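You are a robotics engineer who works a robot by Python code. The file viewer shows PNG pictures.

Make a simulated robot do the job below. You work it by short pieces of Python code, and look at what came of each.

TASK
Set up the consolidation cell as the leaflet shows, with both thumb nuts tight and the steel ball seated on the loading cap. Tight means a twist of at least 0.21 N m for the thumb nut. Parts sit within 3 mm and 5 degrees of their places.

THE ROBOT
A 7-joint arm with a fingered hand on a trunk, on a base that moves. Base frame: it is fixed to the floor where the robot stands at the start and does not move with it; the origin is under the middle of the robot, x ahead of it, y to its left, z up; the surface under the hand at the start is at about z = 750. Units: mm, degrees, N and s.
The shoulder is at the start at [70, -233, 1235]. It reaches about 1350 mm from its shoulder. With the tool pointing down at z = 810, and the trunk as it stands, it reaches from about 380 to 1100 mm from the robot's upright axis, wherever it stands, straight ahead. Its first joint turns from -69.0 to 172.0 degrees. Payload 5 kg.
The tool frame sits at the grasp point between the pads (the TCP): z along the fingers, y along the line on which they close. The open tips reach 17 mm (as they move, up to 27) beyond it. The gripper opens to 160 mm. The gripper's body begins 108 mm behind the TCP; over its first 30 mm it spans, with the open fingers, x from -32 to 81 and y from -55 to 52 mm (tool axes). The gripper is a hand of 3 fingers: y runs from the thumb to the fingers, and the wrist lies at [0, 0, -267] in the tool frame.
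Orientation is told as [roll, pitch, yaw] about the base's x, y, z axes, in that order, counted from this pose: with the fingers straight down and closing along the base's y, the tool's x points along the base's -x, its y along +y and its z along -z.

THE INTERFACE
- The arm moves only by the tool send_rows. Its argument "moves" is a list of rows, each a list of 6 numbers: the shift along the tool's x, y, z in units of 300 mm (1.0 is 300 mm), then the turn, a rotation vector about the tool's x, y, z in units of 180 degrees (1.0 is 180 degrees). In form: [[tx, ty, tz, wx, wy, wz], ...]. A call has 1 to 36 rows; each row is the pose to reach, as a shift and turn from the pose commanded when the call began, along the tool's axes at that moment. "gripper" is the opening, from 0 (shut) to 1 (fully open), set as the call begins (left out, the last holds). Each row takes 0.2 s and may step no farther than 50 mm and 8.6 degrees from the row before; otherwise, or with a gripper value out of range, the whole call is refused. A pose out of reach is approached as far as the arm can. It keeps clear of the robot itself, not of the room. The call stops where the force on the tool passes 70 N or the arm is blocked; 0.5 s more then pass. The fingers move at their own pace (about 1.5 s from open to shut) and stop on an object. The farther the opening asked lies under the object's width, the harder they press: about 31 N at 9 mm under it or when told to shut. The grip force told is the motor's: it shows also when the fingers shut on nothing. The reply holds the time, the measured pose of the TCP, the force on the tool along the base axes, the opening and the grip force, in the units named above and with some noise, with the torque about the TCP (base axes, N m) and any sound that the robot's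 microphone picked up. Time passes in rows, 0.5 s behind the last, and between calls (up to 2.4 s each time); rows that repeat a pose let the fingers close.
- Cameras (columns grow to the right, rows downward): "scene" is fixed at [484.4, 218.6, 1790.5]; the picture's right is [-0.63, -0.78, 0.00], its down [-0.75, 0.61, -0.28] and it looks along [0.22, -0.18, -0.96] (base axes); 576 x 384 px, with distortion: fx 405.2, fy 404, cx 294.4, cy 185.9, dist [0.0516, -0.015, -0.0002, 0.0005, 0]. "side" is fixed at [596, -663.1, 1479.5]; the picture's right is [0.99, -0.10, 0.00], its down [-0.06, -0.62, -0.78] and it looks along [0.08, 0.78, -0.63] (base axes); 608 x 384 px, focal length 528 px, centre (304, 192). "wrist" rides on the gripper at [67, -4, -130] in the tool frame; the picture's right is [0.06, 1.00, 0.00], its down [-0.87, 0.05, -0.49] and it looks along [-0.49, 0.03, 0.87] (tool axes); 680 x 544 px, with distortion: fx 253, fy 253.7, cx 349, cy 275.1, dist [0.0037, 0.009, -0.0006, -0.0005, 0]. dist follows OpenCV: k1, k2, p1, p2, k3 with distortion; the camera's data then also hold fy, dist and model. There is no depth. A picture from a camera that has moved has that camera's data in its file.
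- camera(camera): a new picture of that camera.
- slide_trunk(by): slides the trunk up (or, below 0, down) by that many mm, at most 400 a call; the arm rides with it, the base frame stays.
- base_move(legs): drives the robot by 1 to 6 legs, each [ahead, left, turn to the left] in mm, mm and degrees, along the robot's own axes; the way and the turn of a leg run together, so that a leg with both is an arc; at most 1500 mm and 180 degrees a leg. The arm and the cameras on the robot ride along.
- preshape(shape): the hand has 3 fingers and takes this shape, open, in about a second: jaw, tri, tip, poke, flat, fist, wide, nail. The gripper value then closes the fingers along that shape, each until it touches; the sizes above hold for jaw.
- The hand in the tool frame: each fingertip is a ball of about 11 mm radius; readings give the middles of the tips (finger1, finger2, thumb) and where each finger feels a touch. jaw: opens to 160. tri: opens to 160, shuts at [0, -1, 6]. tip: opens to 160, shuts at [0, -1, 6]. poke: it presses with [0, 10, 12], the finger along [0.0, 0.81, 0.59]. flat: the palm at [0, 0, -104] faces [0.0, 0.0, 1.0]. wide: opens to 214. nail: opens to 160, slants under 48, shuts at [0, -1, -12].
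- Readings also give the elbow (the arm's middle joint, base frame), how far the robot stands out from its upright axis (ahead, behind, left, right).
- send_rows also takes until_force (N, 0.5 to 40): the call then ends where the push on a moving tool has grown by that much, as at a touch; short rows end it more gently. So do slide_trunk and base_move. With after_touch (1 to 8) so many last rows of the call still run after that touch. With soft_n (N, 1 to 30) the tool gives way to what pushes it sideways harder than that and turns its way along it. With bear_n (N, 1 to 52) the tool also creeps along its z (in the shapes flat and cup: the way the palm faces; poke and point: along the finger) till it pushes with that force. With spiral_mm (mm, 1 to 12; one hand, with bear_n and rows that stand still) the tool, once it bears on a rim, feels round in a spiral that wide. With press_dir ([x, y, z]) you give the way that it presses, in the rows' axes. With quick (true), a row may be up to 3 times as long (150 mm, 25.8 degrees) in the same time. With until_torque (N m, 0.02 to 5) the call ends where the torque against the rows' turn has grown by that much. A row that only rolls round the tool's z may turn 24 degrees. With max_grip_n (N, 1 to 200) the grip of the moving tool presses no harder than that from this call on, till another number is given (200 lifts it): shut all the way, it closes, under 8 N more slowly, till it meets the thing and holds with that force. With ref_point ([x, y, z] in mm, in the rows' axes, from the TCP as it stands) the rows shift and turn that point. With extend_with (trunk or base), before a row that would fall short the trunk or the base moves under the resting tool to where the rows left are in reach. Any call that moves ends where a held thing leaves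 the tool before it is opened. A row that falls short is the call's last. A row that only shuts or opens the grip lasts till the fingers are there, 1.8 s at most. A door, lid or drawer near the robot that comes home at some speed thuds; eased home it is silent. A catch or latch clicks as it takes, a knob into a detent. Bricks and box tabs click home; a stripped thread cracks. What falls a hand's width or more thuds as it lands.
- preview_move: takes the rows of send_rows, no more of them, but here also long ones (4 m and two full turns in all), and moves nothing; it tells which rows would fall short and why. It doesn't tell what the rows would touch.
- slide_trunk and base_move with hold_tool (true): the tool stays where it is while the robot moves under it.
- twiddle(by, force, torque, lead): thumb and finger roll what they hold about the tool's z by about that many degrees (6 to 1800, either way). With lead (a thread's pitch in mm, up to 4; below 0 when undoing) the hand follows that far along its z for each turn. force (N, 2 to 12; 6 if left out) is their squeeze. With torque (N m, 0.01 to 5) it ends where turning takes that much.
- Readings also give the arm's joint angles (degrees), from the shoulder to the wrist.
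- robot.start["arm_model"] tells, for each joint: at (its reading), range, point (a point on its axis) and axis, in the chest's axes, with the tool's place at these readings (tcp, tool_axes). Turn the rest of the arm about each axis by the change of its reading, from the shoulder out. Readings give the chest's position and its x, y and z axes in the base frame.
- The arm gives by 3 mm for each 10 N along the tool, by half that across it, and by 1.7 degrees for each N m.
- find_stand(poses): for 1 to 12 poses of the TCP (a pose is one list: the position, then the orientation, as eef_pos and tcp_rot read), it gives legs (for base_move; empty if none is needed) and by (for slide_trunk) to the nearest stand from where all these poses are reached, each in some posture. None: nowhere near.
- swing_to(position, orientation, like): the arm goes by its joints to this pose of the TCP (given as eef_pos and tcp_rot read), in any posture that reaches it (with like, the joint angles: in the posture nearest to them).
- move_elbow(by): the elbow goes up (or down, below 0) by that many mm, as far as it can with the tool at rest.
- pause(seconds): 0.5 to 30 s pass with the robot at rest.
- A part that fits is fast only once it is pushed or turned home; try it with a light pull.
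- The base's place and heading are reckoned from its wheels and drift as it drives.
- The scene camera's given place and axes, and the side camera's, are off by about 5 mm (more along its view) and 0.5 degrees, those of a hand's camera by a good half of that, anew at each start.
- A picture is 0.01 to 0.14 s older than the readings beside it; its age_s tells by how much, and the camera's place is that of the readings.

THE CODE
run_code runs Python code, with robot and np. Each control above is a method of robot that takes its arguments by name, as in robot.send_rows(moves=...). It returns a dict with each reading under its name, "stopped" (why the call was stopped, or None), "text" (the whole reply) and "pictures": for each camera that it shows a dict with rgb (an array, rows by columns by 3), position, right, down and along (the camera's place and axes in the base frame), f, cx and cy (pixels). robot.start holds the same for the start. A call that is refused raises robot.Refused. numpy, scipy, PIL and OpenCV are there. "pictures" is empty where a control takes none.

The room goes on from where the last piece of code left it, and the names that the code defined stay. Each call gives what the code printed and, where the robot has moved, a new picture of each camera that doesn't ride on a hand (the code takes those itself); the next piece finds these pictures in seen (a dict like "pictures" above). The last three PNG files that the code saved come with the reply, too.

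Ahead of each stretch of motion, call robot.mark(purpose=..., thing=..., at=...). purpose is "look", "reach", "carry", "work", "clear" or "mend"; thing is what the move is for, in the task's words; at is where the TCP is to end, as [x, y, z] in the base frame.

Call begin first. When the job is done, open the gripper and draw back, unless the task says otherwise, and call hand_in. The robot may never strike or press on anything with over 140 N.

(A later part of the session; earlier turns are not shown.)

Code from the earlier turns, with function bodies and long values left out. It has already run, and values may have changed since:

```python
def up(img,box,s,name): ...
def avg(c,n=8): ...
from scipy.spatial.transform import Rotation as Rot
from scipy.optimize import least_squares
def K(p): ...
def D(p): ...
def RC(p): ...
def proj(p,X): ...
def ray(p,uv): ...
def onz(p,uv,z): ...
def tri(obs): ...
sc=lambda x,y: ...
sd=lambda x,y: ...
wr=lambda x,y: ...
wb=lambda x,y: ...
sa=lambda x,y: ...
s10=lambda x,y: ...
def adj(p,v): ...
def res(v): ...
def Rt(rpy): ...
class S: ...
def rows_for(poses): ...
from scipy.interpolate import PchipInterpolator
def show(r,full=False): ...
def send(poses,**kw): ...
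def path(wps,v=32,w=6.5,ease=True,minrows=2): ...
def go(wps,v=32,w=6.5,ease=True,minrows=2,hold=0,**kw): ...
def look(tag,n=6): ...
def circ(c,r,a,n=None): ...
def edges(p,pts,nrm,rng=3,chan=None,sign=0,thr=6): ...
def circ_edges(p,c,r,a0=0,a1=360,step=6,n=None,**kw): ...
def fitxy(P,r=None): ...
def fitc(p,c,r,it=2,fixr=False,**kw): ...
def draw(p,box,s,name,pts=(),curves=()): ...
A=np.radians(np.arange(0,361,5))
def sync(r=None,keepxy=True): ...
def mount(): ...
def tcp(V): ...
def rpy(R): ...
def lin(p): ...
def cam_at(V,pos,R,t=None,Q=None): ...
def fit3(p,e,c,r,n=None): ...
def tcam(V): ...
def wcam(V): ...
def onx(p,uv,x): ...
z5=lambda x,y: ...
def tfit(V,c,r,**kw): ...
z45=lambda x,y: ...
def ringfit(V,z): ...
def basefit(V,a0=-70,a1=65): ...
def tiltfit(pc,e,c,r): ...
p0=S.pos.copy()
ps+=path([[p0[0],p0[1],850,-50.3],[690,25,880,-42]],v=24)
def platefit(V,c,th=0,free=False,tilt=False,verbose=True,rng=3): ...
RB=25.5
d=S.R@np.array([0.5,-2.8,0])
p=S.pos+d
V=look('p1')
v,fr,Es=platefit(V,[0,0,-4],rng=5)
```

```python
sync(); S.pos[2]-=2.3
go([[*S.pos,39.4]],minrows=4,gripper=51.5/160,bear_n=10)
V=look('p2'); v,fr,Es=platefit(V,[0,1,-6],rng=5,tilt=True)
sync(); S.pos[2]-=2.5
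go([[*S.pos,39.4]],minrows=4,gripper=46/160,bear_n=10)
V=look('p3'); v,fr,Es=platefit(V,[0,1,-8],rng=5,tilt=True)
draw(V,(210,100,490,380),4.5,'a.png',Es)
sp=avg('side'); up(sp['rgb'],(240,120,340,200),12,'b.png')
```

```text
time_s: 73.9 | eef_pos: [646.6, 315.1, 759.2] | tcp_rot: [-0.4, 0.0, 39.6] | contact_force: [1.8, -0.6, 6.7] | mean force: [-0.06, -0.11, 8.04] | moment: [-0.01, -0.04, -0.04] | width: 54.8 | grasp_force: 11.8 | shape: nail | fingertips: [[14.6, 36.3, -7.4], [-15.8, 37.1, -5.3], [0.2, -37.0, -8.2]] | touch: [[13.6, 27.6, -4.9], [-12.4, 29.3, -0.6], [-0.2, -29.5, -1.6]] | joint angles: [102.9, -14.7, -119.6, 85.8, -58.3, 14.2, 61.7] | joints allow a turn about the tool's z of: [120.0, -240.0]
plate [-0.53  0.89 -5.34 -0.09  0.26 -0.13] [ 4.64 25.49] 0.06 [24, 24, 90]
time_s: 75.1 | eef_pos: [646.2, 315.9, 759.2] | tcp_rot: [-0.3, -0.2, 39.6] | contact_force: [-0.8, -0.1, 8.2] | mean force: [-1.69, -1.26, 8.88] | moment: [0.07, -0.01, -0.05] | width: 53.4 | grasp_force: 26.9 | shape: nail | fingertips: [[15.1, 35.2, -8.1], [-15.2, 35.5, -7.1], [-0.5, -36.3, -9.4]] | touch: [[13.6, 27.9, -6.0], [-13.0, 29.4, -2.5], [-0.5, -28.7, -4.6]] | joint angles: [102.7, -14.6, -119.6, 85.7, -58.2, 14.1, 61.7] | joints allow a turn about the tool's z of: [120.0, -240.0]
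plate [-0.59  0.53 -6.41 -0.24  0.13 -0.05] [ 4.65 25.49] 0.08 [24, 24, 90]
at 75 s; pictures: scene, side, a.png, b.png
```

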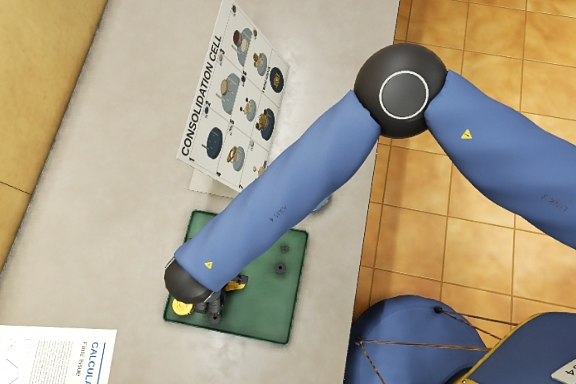

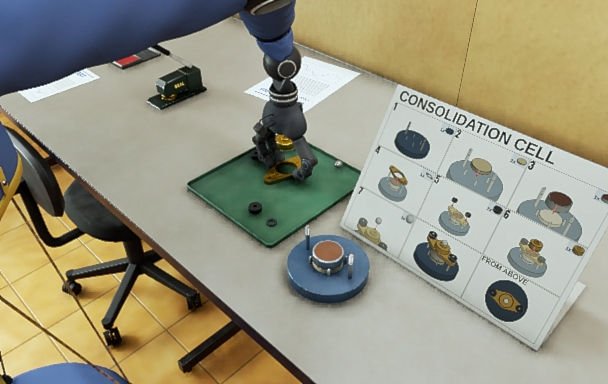

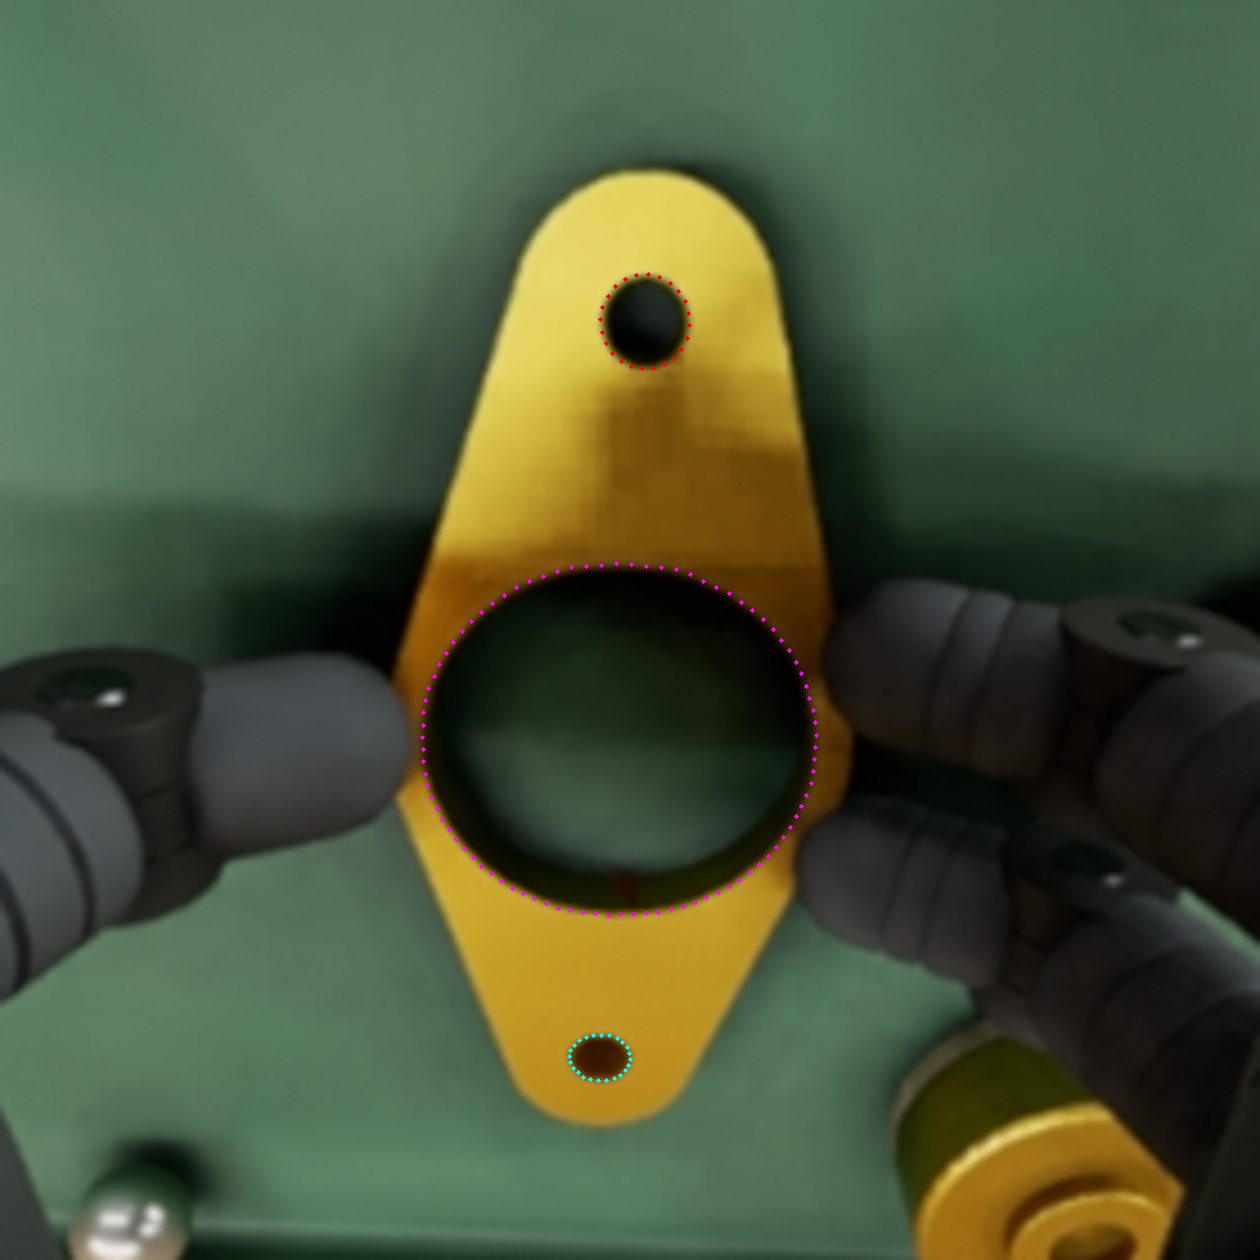

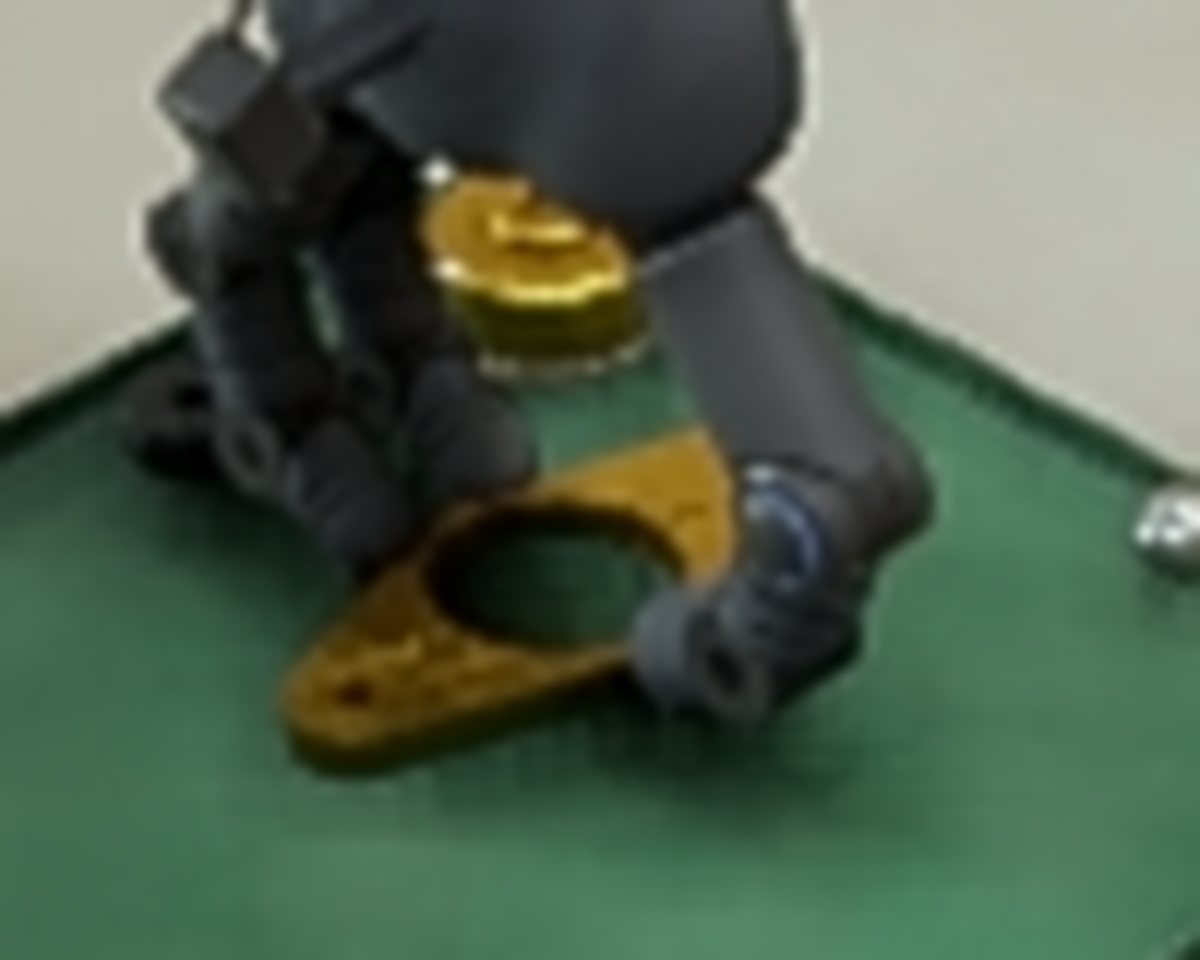

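```python
sync(); S.pos[2]-=2.5
robot.mark(purpose='carry',thing='clamp plate',at=[700,0,813])
p0=S.pos.copy()
send([(p0+[0,0,d],S.R) for d in (3,7,12,16)])
V=look('p4'); v,fr,Es=platefit(V,[0,1,-4],rng=6,tilt=True)
draw(V,(210,100,490,380),4.5,'a.png',Es)
sp=avg('side'); up(sp['rgb'],(240,120,340,200),12,'b.png')
```

```text
time_s: 76.4 | eef_pos: [645.1, 315.0, 769.9] | tcp_rot: [-0.1, 0.1, 39.6] | contact_force: [-0.8, 0.1, -2.3] | moment: [0.02, -0.01, -0.01] | width: 51.6 | grasp_force: 21.4 | shape: nail | fingertips: [[15.5, 33.3, -9.9], [-15.0, 34.1, -6.9], [0.0, -36.2, -7.7]] | touch: [[8.7, 28.2, 0.8], [-10.5, 29.2, 3.1], [-1.4, -30.0, 4.6]] | joint angles: [103.5, -14.4, -118.8, 86.2, -59.0, 14.7, 61.8] | joints allow a turn about the tool's z of: [120.0, -240.0]
plate [-1.43 -0.41 -0.73 -0.77  4.82 -1.75] [ 4.65 25.5 ] 0.1 [24, 24, 86]
at 76 s; pictures: scene, side, a.png, b.png
```

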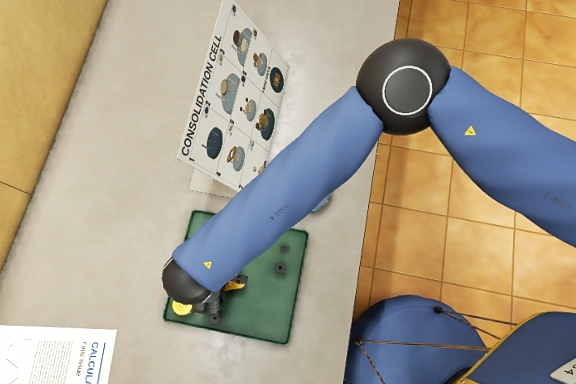

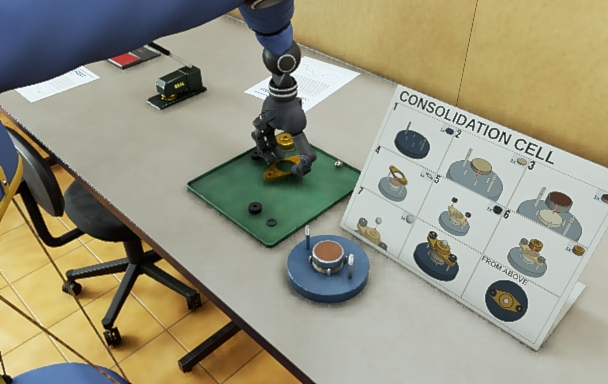

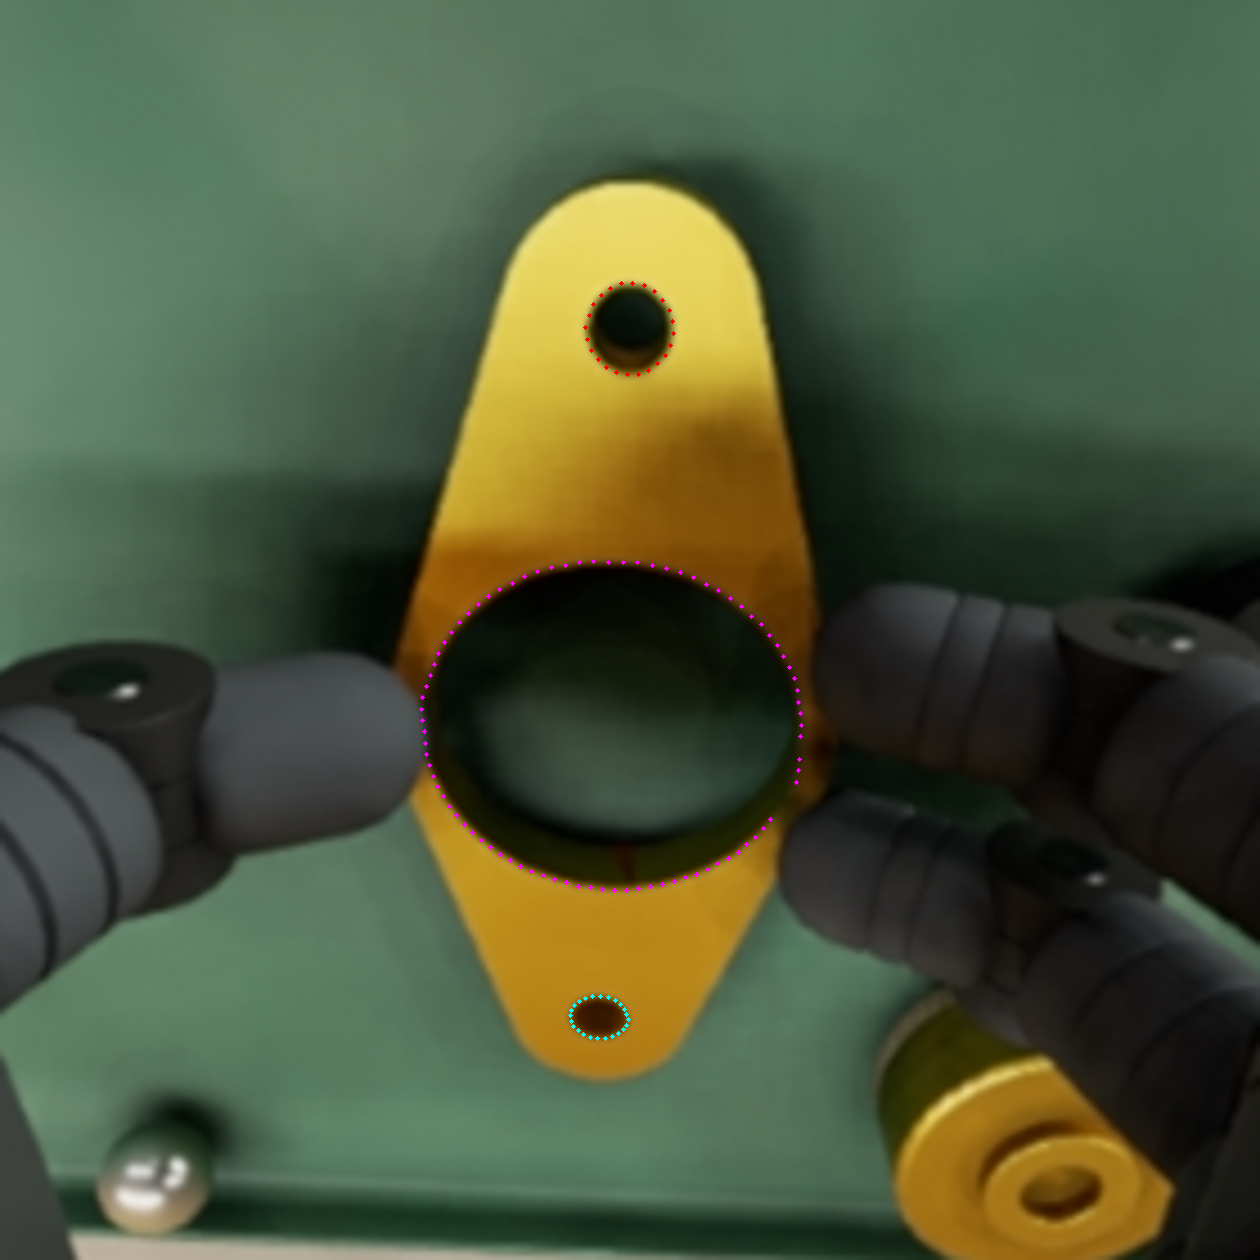

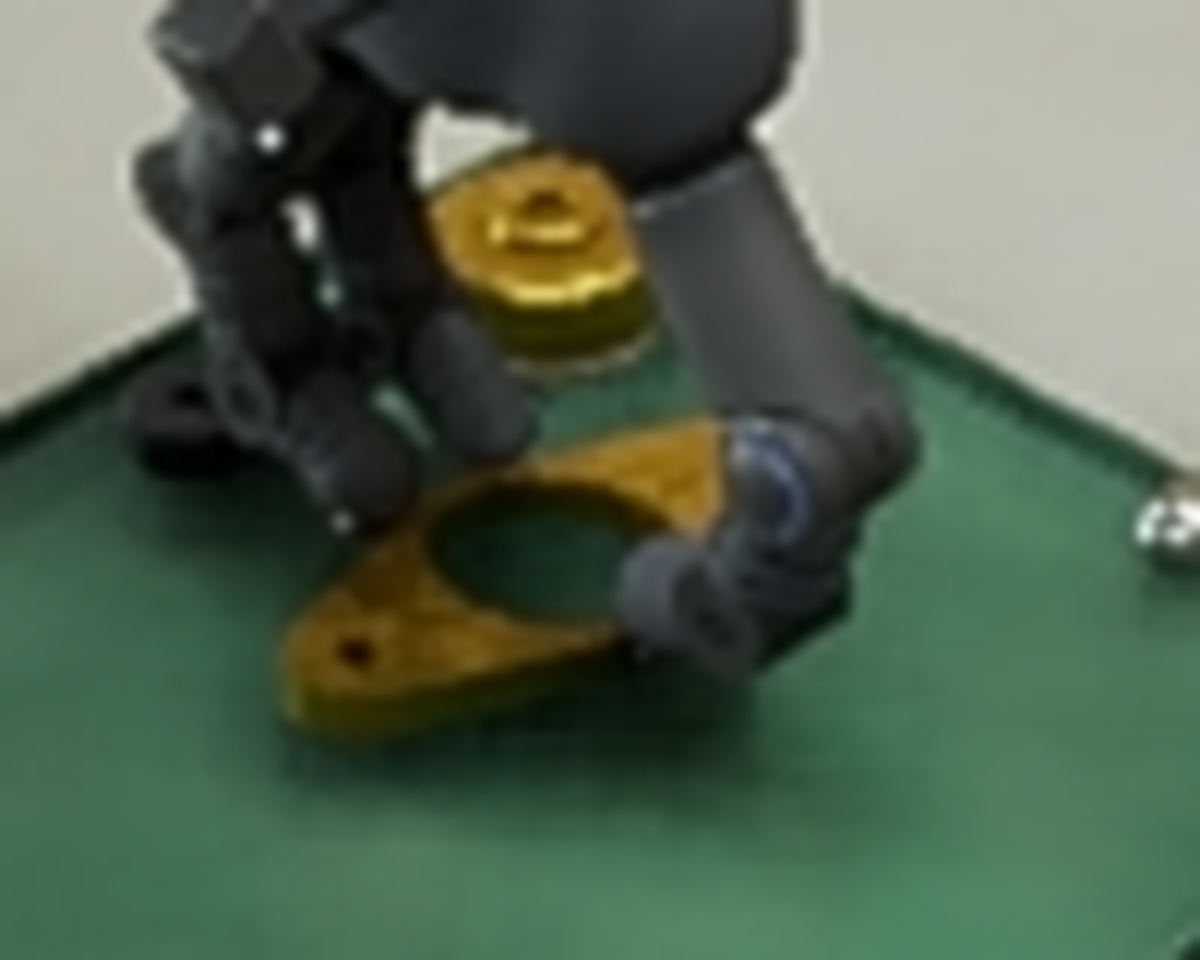

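```python
p0=S.pos.copy()
send([(p0+[0,0,d],S.R) for d in (3,8,15,22)])
V=look('p5'); v,fr,Es=platefit(V,v[:3],rng=7,tilt=True)
draw(V,(210,100,490,380),4.5,'a.png',Es)
```

```text
time_s: 77.7 | eef_pos: [644.7, 315.4, 793.7] | tcp_rot: [-0.1, 0.0, 39.6] | contact_force: [0.3, 0.9, -2.8] | moment: [-0.03, 0.04, 0.01] | width: 51.2 | grasp_force: 18.0 | shape: nail | fingertips: [[14.5, 33.8, -9.5], [-15.0, 34.1, -6.9], [-0.1, -34.9, -9.3]] | touch: [[8.4, 28.9, 0.4], [-9.9, 27.8, 2.8], [-2.0, -29.2, 3.4]] | joint angles: [105.0, -13.8, -117.3, 87.0, -60.0, 15.7, 61.8] | joints allow a turn about the tool's z of: [120.0, -250.0]
plate [-1.35  0.25 -1.37 -0.82  4.89 -0.92] [ 4.64 25.5 ] 0.1 [24, 24, 74]
at 78 s; pictures: scene, side, a.png
```

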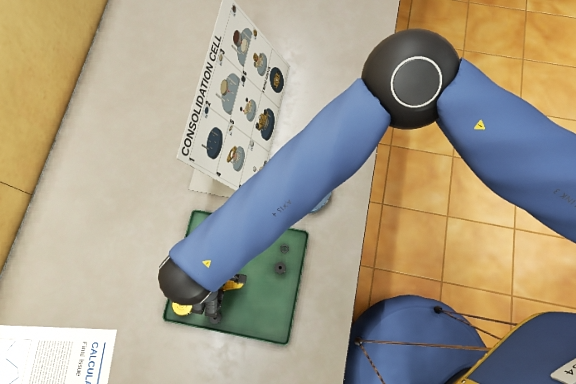

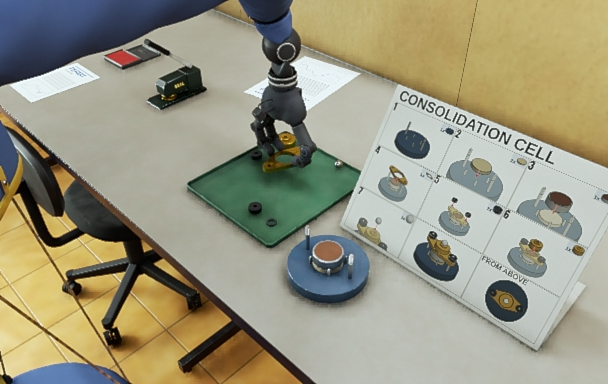

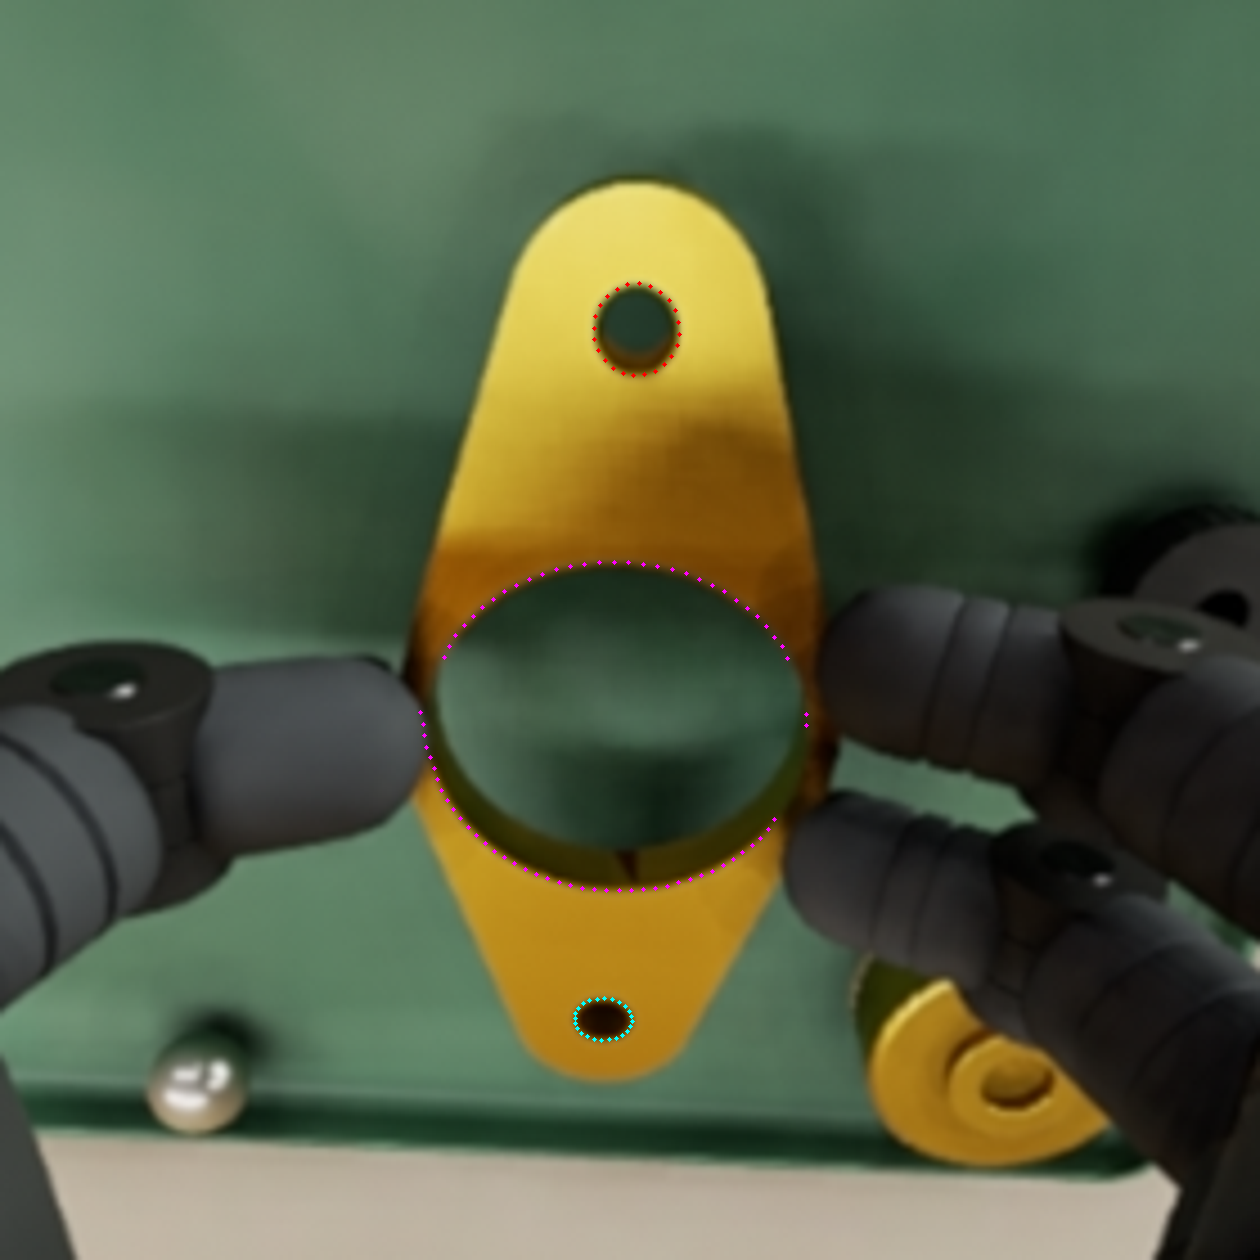

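```python
from scipy.spatial.transform import Slerp
def gpath(wps,v=30,w=6.5,ease=True,minrows=2):
    """wps: (pos, yaw, tilt rotvec in tool axes, degrees)"""
    Rl=Rt([0,0,S.yaw]).T@S.R
    W=np.array([[*S.pos,S.yaw,*np.degrees(Rot.from_matrix(Rl).as_rotvec())]]+[[*p,y,*t] for p,y,t in wps],float)
    dd=np.diff(W,axis=0); d=np.maximum(np.linalg.norm(dd[:,:3],axis=1)/v,np.linalg.norm(dd[:,3:],axis=1)/w)+1e-6
    t=np.r_[0,np.cumsum(d)]; f=PchipInterpolator(t,W,axis=0); n=max(minrows,int(np.ceil(t[-1]*(1.2 if ease else 1))))
    while True:
        u=np.arange(0,n+1)/n
        if ease: u=0.6*u+0.4*(0.5-0.5*np.cos(np.pi*u))
        Q=f(u*t[-1]); dq=np.diff(Q,axis=0)
        if np.linalg.norm(dq[:,:3],axis=1).max()<47 and np.linalg.norm(dq[:,3:],axis=1).max()<8.1: break
        n+=1
    return [(q[:3],Rt([0,0,q[3]])@Rot.from_rotvec(np.radians(q[4:])).as_matrix()) for q in Q[1:]]
o,Rp=fr; PSI=-50.45
tv=np.degrees(Rot.from_matrix(Rp.T).as_rotvec()); Rg=Rt([0,0,PSI])@Rp.T
tgt=np.array([699.6,-0.4,858])-Rg@o; print(tgt,tv)
send(gpath([([650,285,835],28,tv*.3),([678,120,872],-25,tv*.8),(tgt+[0,0,0],PSI,tv)],v=24,w=5.5))
V=look('plate_over'); v,fr,Es=platefit(V,v[:3],rng=7,tilt=True)
draw(V,(210,100,490,380),4.5,'a.png',Es)
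sp=avg('side'); up(sp['rgb'],(280,190,380,310),10,'b.png')
```

```text
[6.98613977e+02 3.86962569e-01 8.56521293e+02] [ 0.95789436 -4.88481249  0.85676553]
time_s: 82.4 | eef_pos: [697.9, -0.4, 857.0] | tcp_rot: [-0.8, -4.9, -51.1] | contact_force: [0.1, 0.1, -2.3] | moment: [0.03, -0.02, 0.01] | width: 51.3 | grasp_force: 18.1 | shape: nail | fingertips: [[14.5, 33.8, -9.5], [-15.0, 34.1, -6.9], [-0.1, -34.9, -9.3]] | touch: [[9.3, 29.8, 1.2], [-8.8, 30.0, 4.5], [-1.7, -29.9, 3.1]] | joint angles: [108.0, 16.2, -115.5, 108.1, -70.0, 7.5, 140.7] | joints allow a turn about the tool's z of: [30.0, -320.0]
plate [-1.63  0.61 -0.92 -1.04  6.21 -0.26] [ 4.66 25.42] 0.08 [24, 24, 82]
at 82 s; pictures: scene, side, a.png, b.png
```

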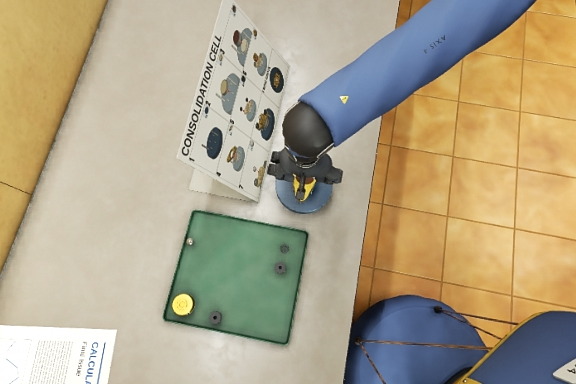

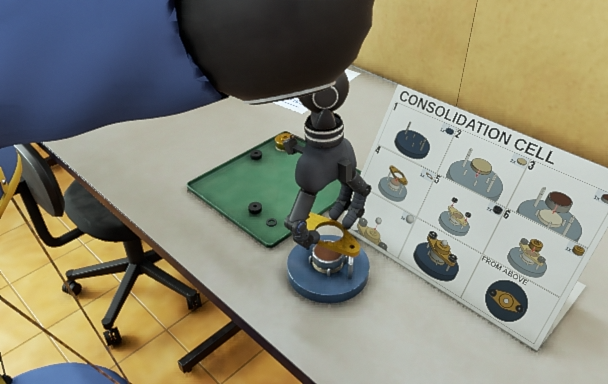

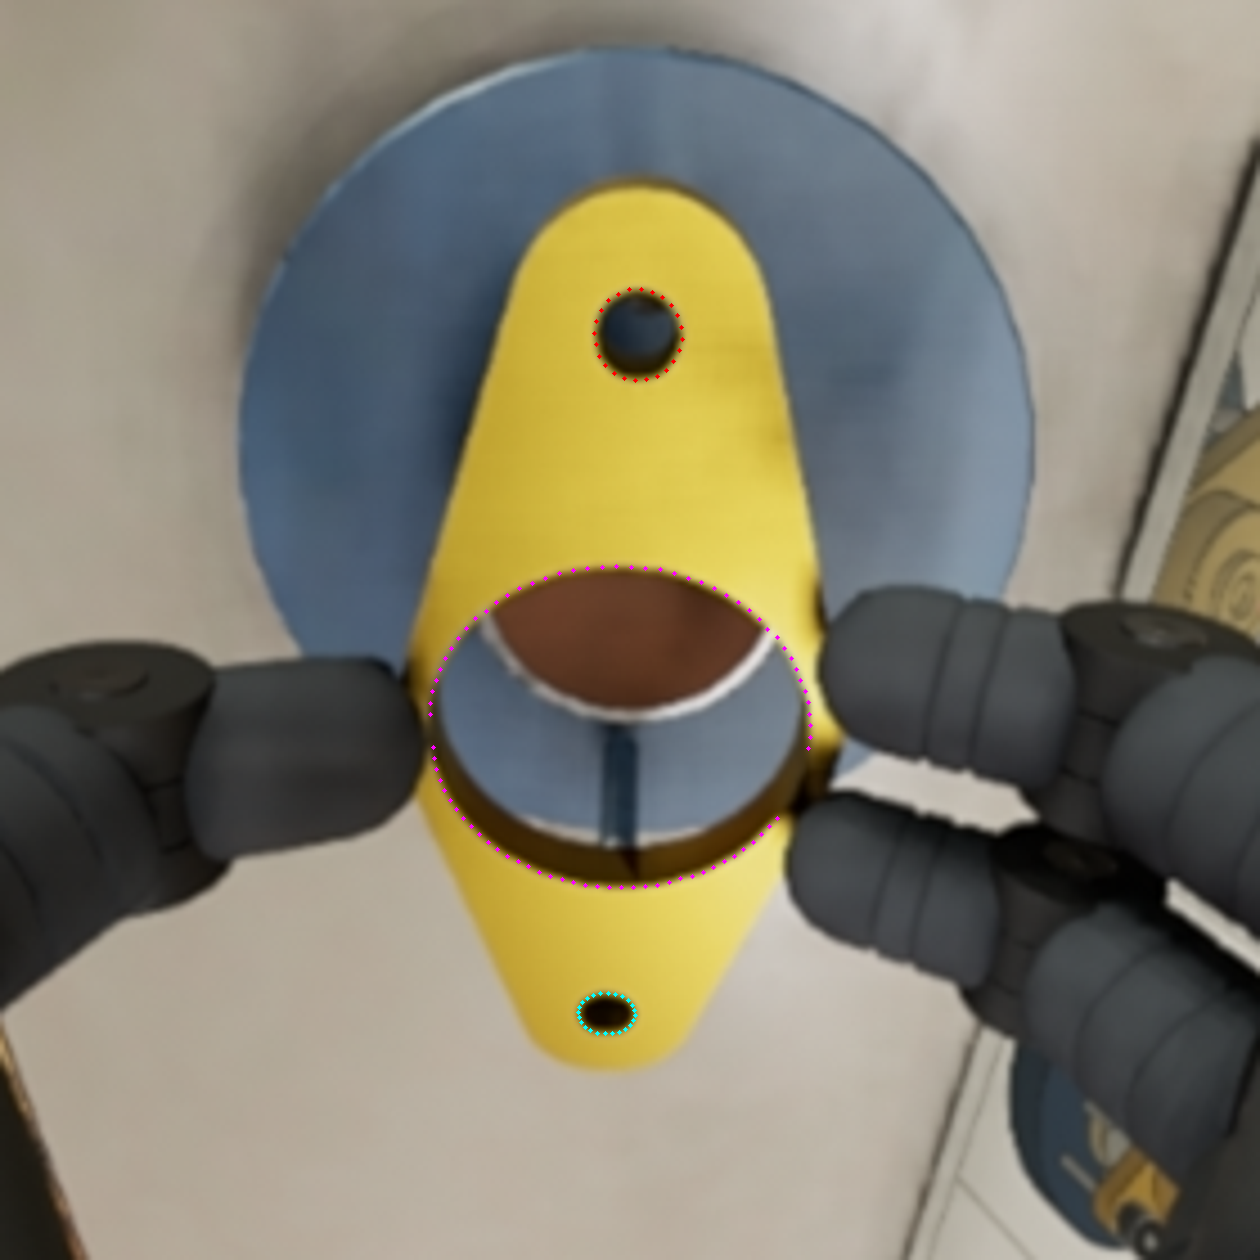

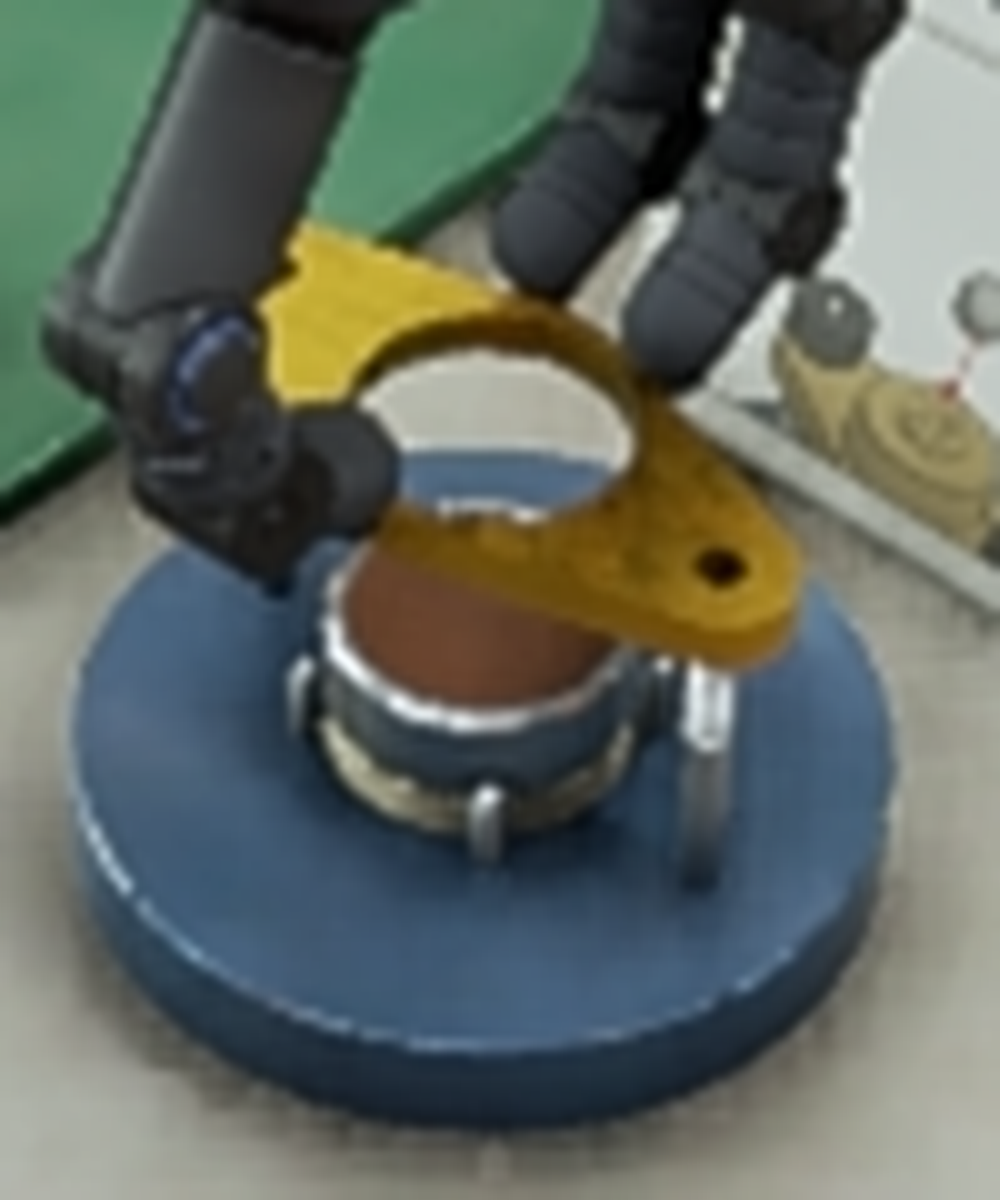

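```python
def lcam(V,psi=None):
    L=Rt([0,0,PSI if psi is None else psi]); Rl=L.T@Rt(V['rot']); return cam_at(lin(V),np.zeros(3),Rl),Rl,L
def plate_vs_base(V,fr,zt=None):
    pl,Rl,L=lcam(V); o,Rp=fr; ol=Rl@o; Rpl=Rl@Rp
    print('plate in L',ol.round(2),Rot.from_matrix(Rpl).as_euler('zyx',degrees=True).round(2),'holes(bottom)',(ol+Rpl@[52,0,10]).round(2),(ol+Rpl@[-52,0,10]).round(2))
    zt=V['eef'][2]-777 if zt is None else zt
    cb,rb,sd_,eb=fitc(pl,[0,0,zt],74.9,it=3,rng=6,step=2,thr=2,a0=-100,a1=78)
    c3,s3=fit3(pl,eb,cb,74.85); print('rim',cb.round(2),round(rb,2),'fixed r',c3.round(2),round(s3,2))
    return pl,ol,Rpl,c3,eb
pl,ol,Rpl,cb,eb=plate_vs_base(V,fr)
cs,rs_,sd_,es=fitc(pl,[cb[0],cb[1],cb[2]-30],25.03,it=3,rng=4,step=3,thr=4,a0=125,a1=235,chan=[0,0,1],sign=1,fixr=True); print('soil',cs.round(2),sd_)
# far stud shaft: edges on both sides
pts=np.array([[cb[0]-52,cb[1],cb[2]-h] for h in np.arange(4,22,2.)]); q=proj(pl,pts); ys=[]
for s_ in (-1,1):
    e_,ok=edges(pl,q+[s_*4.0,0],np.tile([s_*1.,0],(len(q),1)),rng=3,thr=2); ys.append([onz(pl,a,b[2])[0,1] for a,b in zip(e_,pts)])
print('stud2 y',np.mean(ys,0).round(2),np.diff(ys,axis=0).round(1))
Vd=dict(pl); Vd['rgb']=V['rgb']
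draw(Vd,(250,100,450,350),5,'a.png',[eb,es],[circ(cb+[52,0,-57],3,A),circ(cb+[-52,0,0],4,A),circ(ol+Rpl@[52,0,10],4.6,A)])
```

```text
plate in L [-1.56  0.6  -1.05] [-0.35  1.32  0.52] holes(bottom) [50.66  0.21  7.75] [-53.31   0.82  10.15]
rim [-1.23  1.43 80.  ] 75.35 fixed r [-0.69  1.41 78.59] 0.24
soil [-0.68  1.19 48.59] 0.06759598521661081
stud2 y [1.22 1.27 1.32 1.32 1.37 1.37 1.37 1.37 1.41] [[8.1 8.1 8.  7.9 8.  7.9 7.8 7.8 7.8]]
at 82 s; pictures: a.png
```

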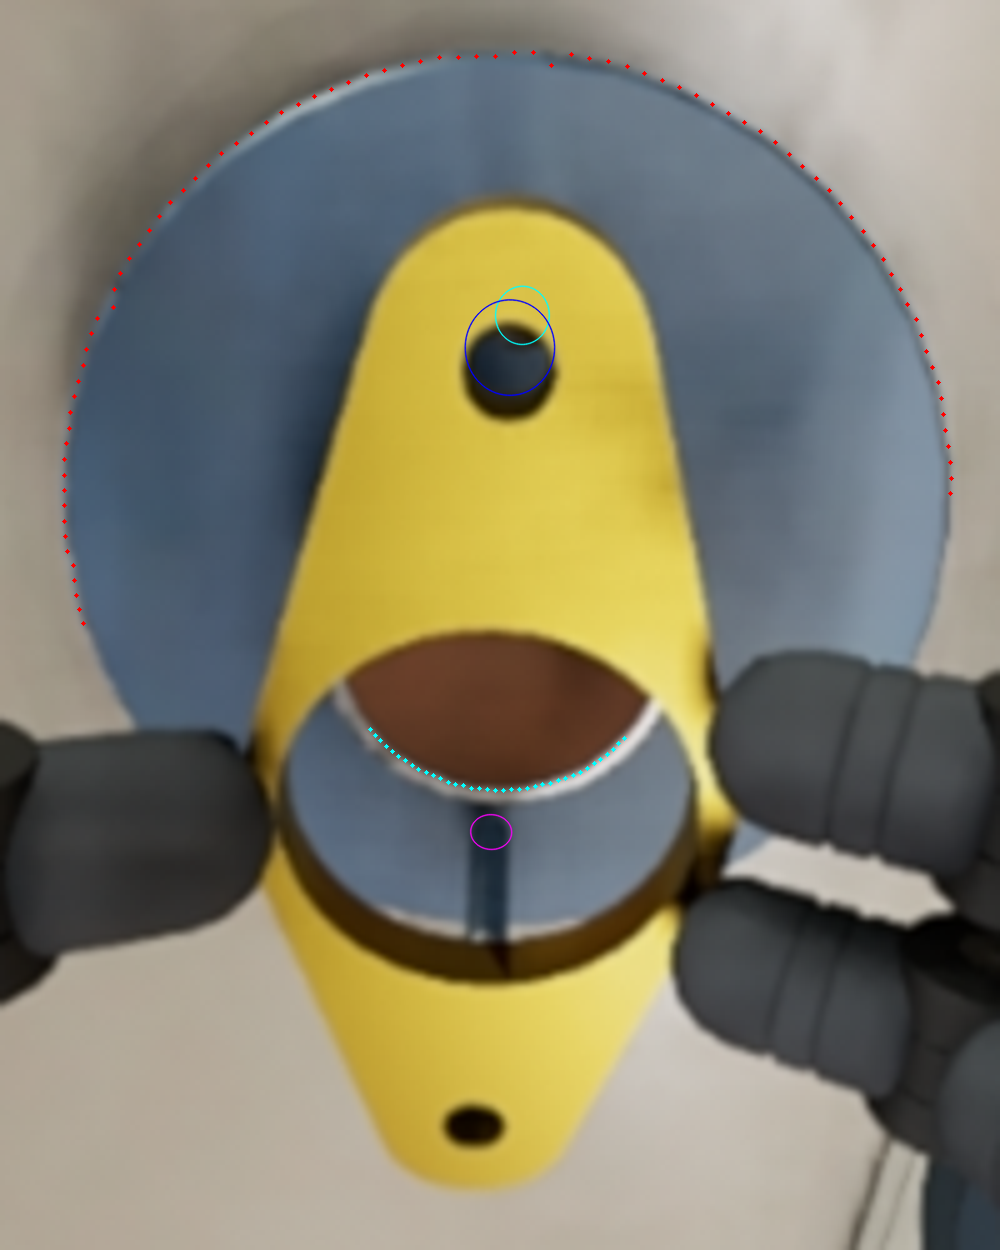

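```python
def correct(ol,Rpl,des):
    L=Rt([0,0,PSI]); return S.pos+L@(np.array(des,float)-Rpl.T@ol), L@Rpl.T@L.T@S.R
def straight(p,R,n):
    sl=Slerp([0,1],Rot.from_matrix([S.R,R])); return [(S.pos+(p-S.pos)*u,sl(u).as_matrix()) for u in np.arange(1,n+1)/n]
p,R=correct(ol,Rpl,[-0.7,1.4,8.5])
send(straight(p,R,3))
V=look('plate_near'); v,fr,Es=platefit(V,v[:3],rng=7,tilt=True)
pl,ol,Rpl,cb,eb=plate_vs_base(V,fr)
def stud2y(pl,cb,h0=4,h1=26):
    pts=np.array([[cb[0]-52,cb[1],cb[2]-h] for h in np.arange(h0,h1,2.)]); q=proj(pl,pts); ys=[]
    for s_ in (-1,1):
        e_,ok=edges(pl,q+[s_*4.2,0],np.tile([s_*1.,0],(len(q),1)),rng=3,thr=2); ys.append([onz(pl,a,b[2])[0,1] for a,b in zip(e_,pts)])
    print('stud2 y',np.mean(ys,0).round(2))
stud2y(pl,cb,8)
cs,rs_,sd_,es=fitc(pl,[cb[0],cb[1],cb[2]-30],25.03,it=3,rng=4,step=3,thr=4,a0=125,a1=235,chan=[0,0,1],sign=1,fixr=True); print('soil',cs.round(2),sd_)
Vd=dict(pl); Vd['rgb']=V['rgb']
draw(Vd,(330,150,375,195),24,'a.png',[],[circ(cb+[52,0,-57],3,A),circ(ol+Rpl@[52,0,0],4.6,A),circ(ol+Rpl@[52,0,10],4.6,A)])
sp=avg('side'); up(sp['rgb'],(280,190,380,310),10,'b.png')
```

```text
time_s: 83.5 | eef_pos: [697.6, 0.4, 844.3] | tcp_rot: [-0.5, -5.9, -51.4] | contact_force: [0.4, -0.7, -4.2] | moment: [-0.01, 0.01, -0.04] | width: 51.3 | grasp_force: 18.4 | shape: nail | fingertips: [[14.5, 33.8, -9.5], [-14.5, 35.0, -7.1], [0.0, -34.8, -9.8]] | touch: [[8.8, 29.5, 0.9], [-9.1, 29.1, 3.9], [-2.4, -29.2, 2.1]] | joint angles: [107.9, 15.3, -116.4, 108.2, -69.7, 6.4, 141.8] | joints allow a turn about the tool's z of: [30.0, -320.0]
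plate [-1.63  0.79 -1.29 -1.06  6.34  0.39] [ 4.66 25.44] 0.08 [24, 24, 84]
plate in L [-1.5   0.78 -1.45] [-0.02  0.45  0.87] holes(bottom) [50.58  0.61  8.14] [-53.42   0.64   8.96]
rim [-0.89  0.98 67.3 ] 74.63 fixed r [-1.14  0.97 67.83] 0.35
stud2 y [0.97 0.97 1.01 1.01 1.01 1.06 1.01 1.01 1.01]
soil [-1.2   0.63 37.83] 0.1317435327788489
at 83 s; pictures: scene, side, a.png, b.png
```

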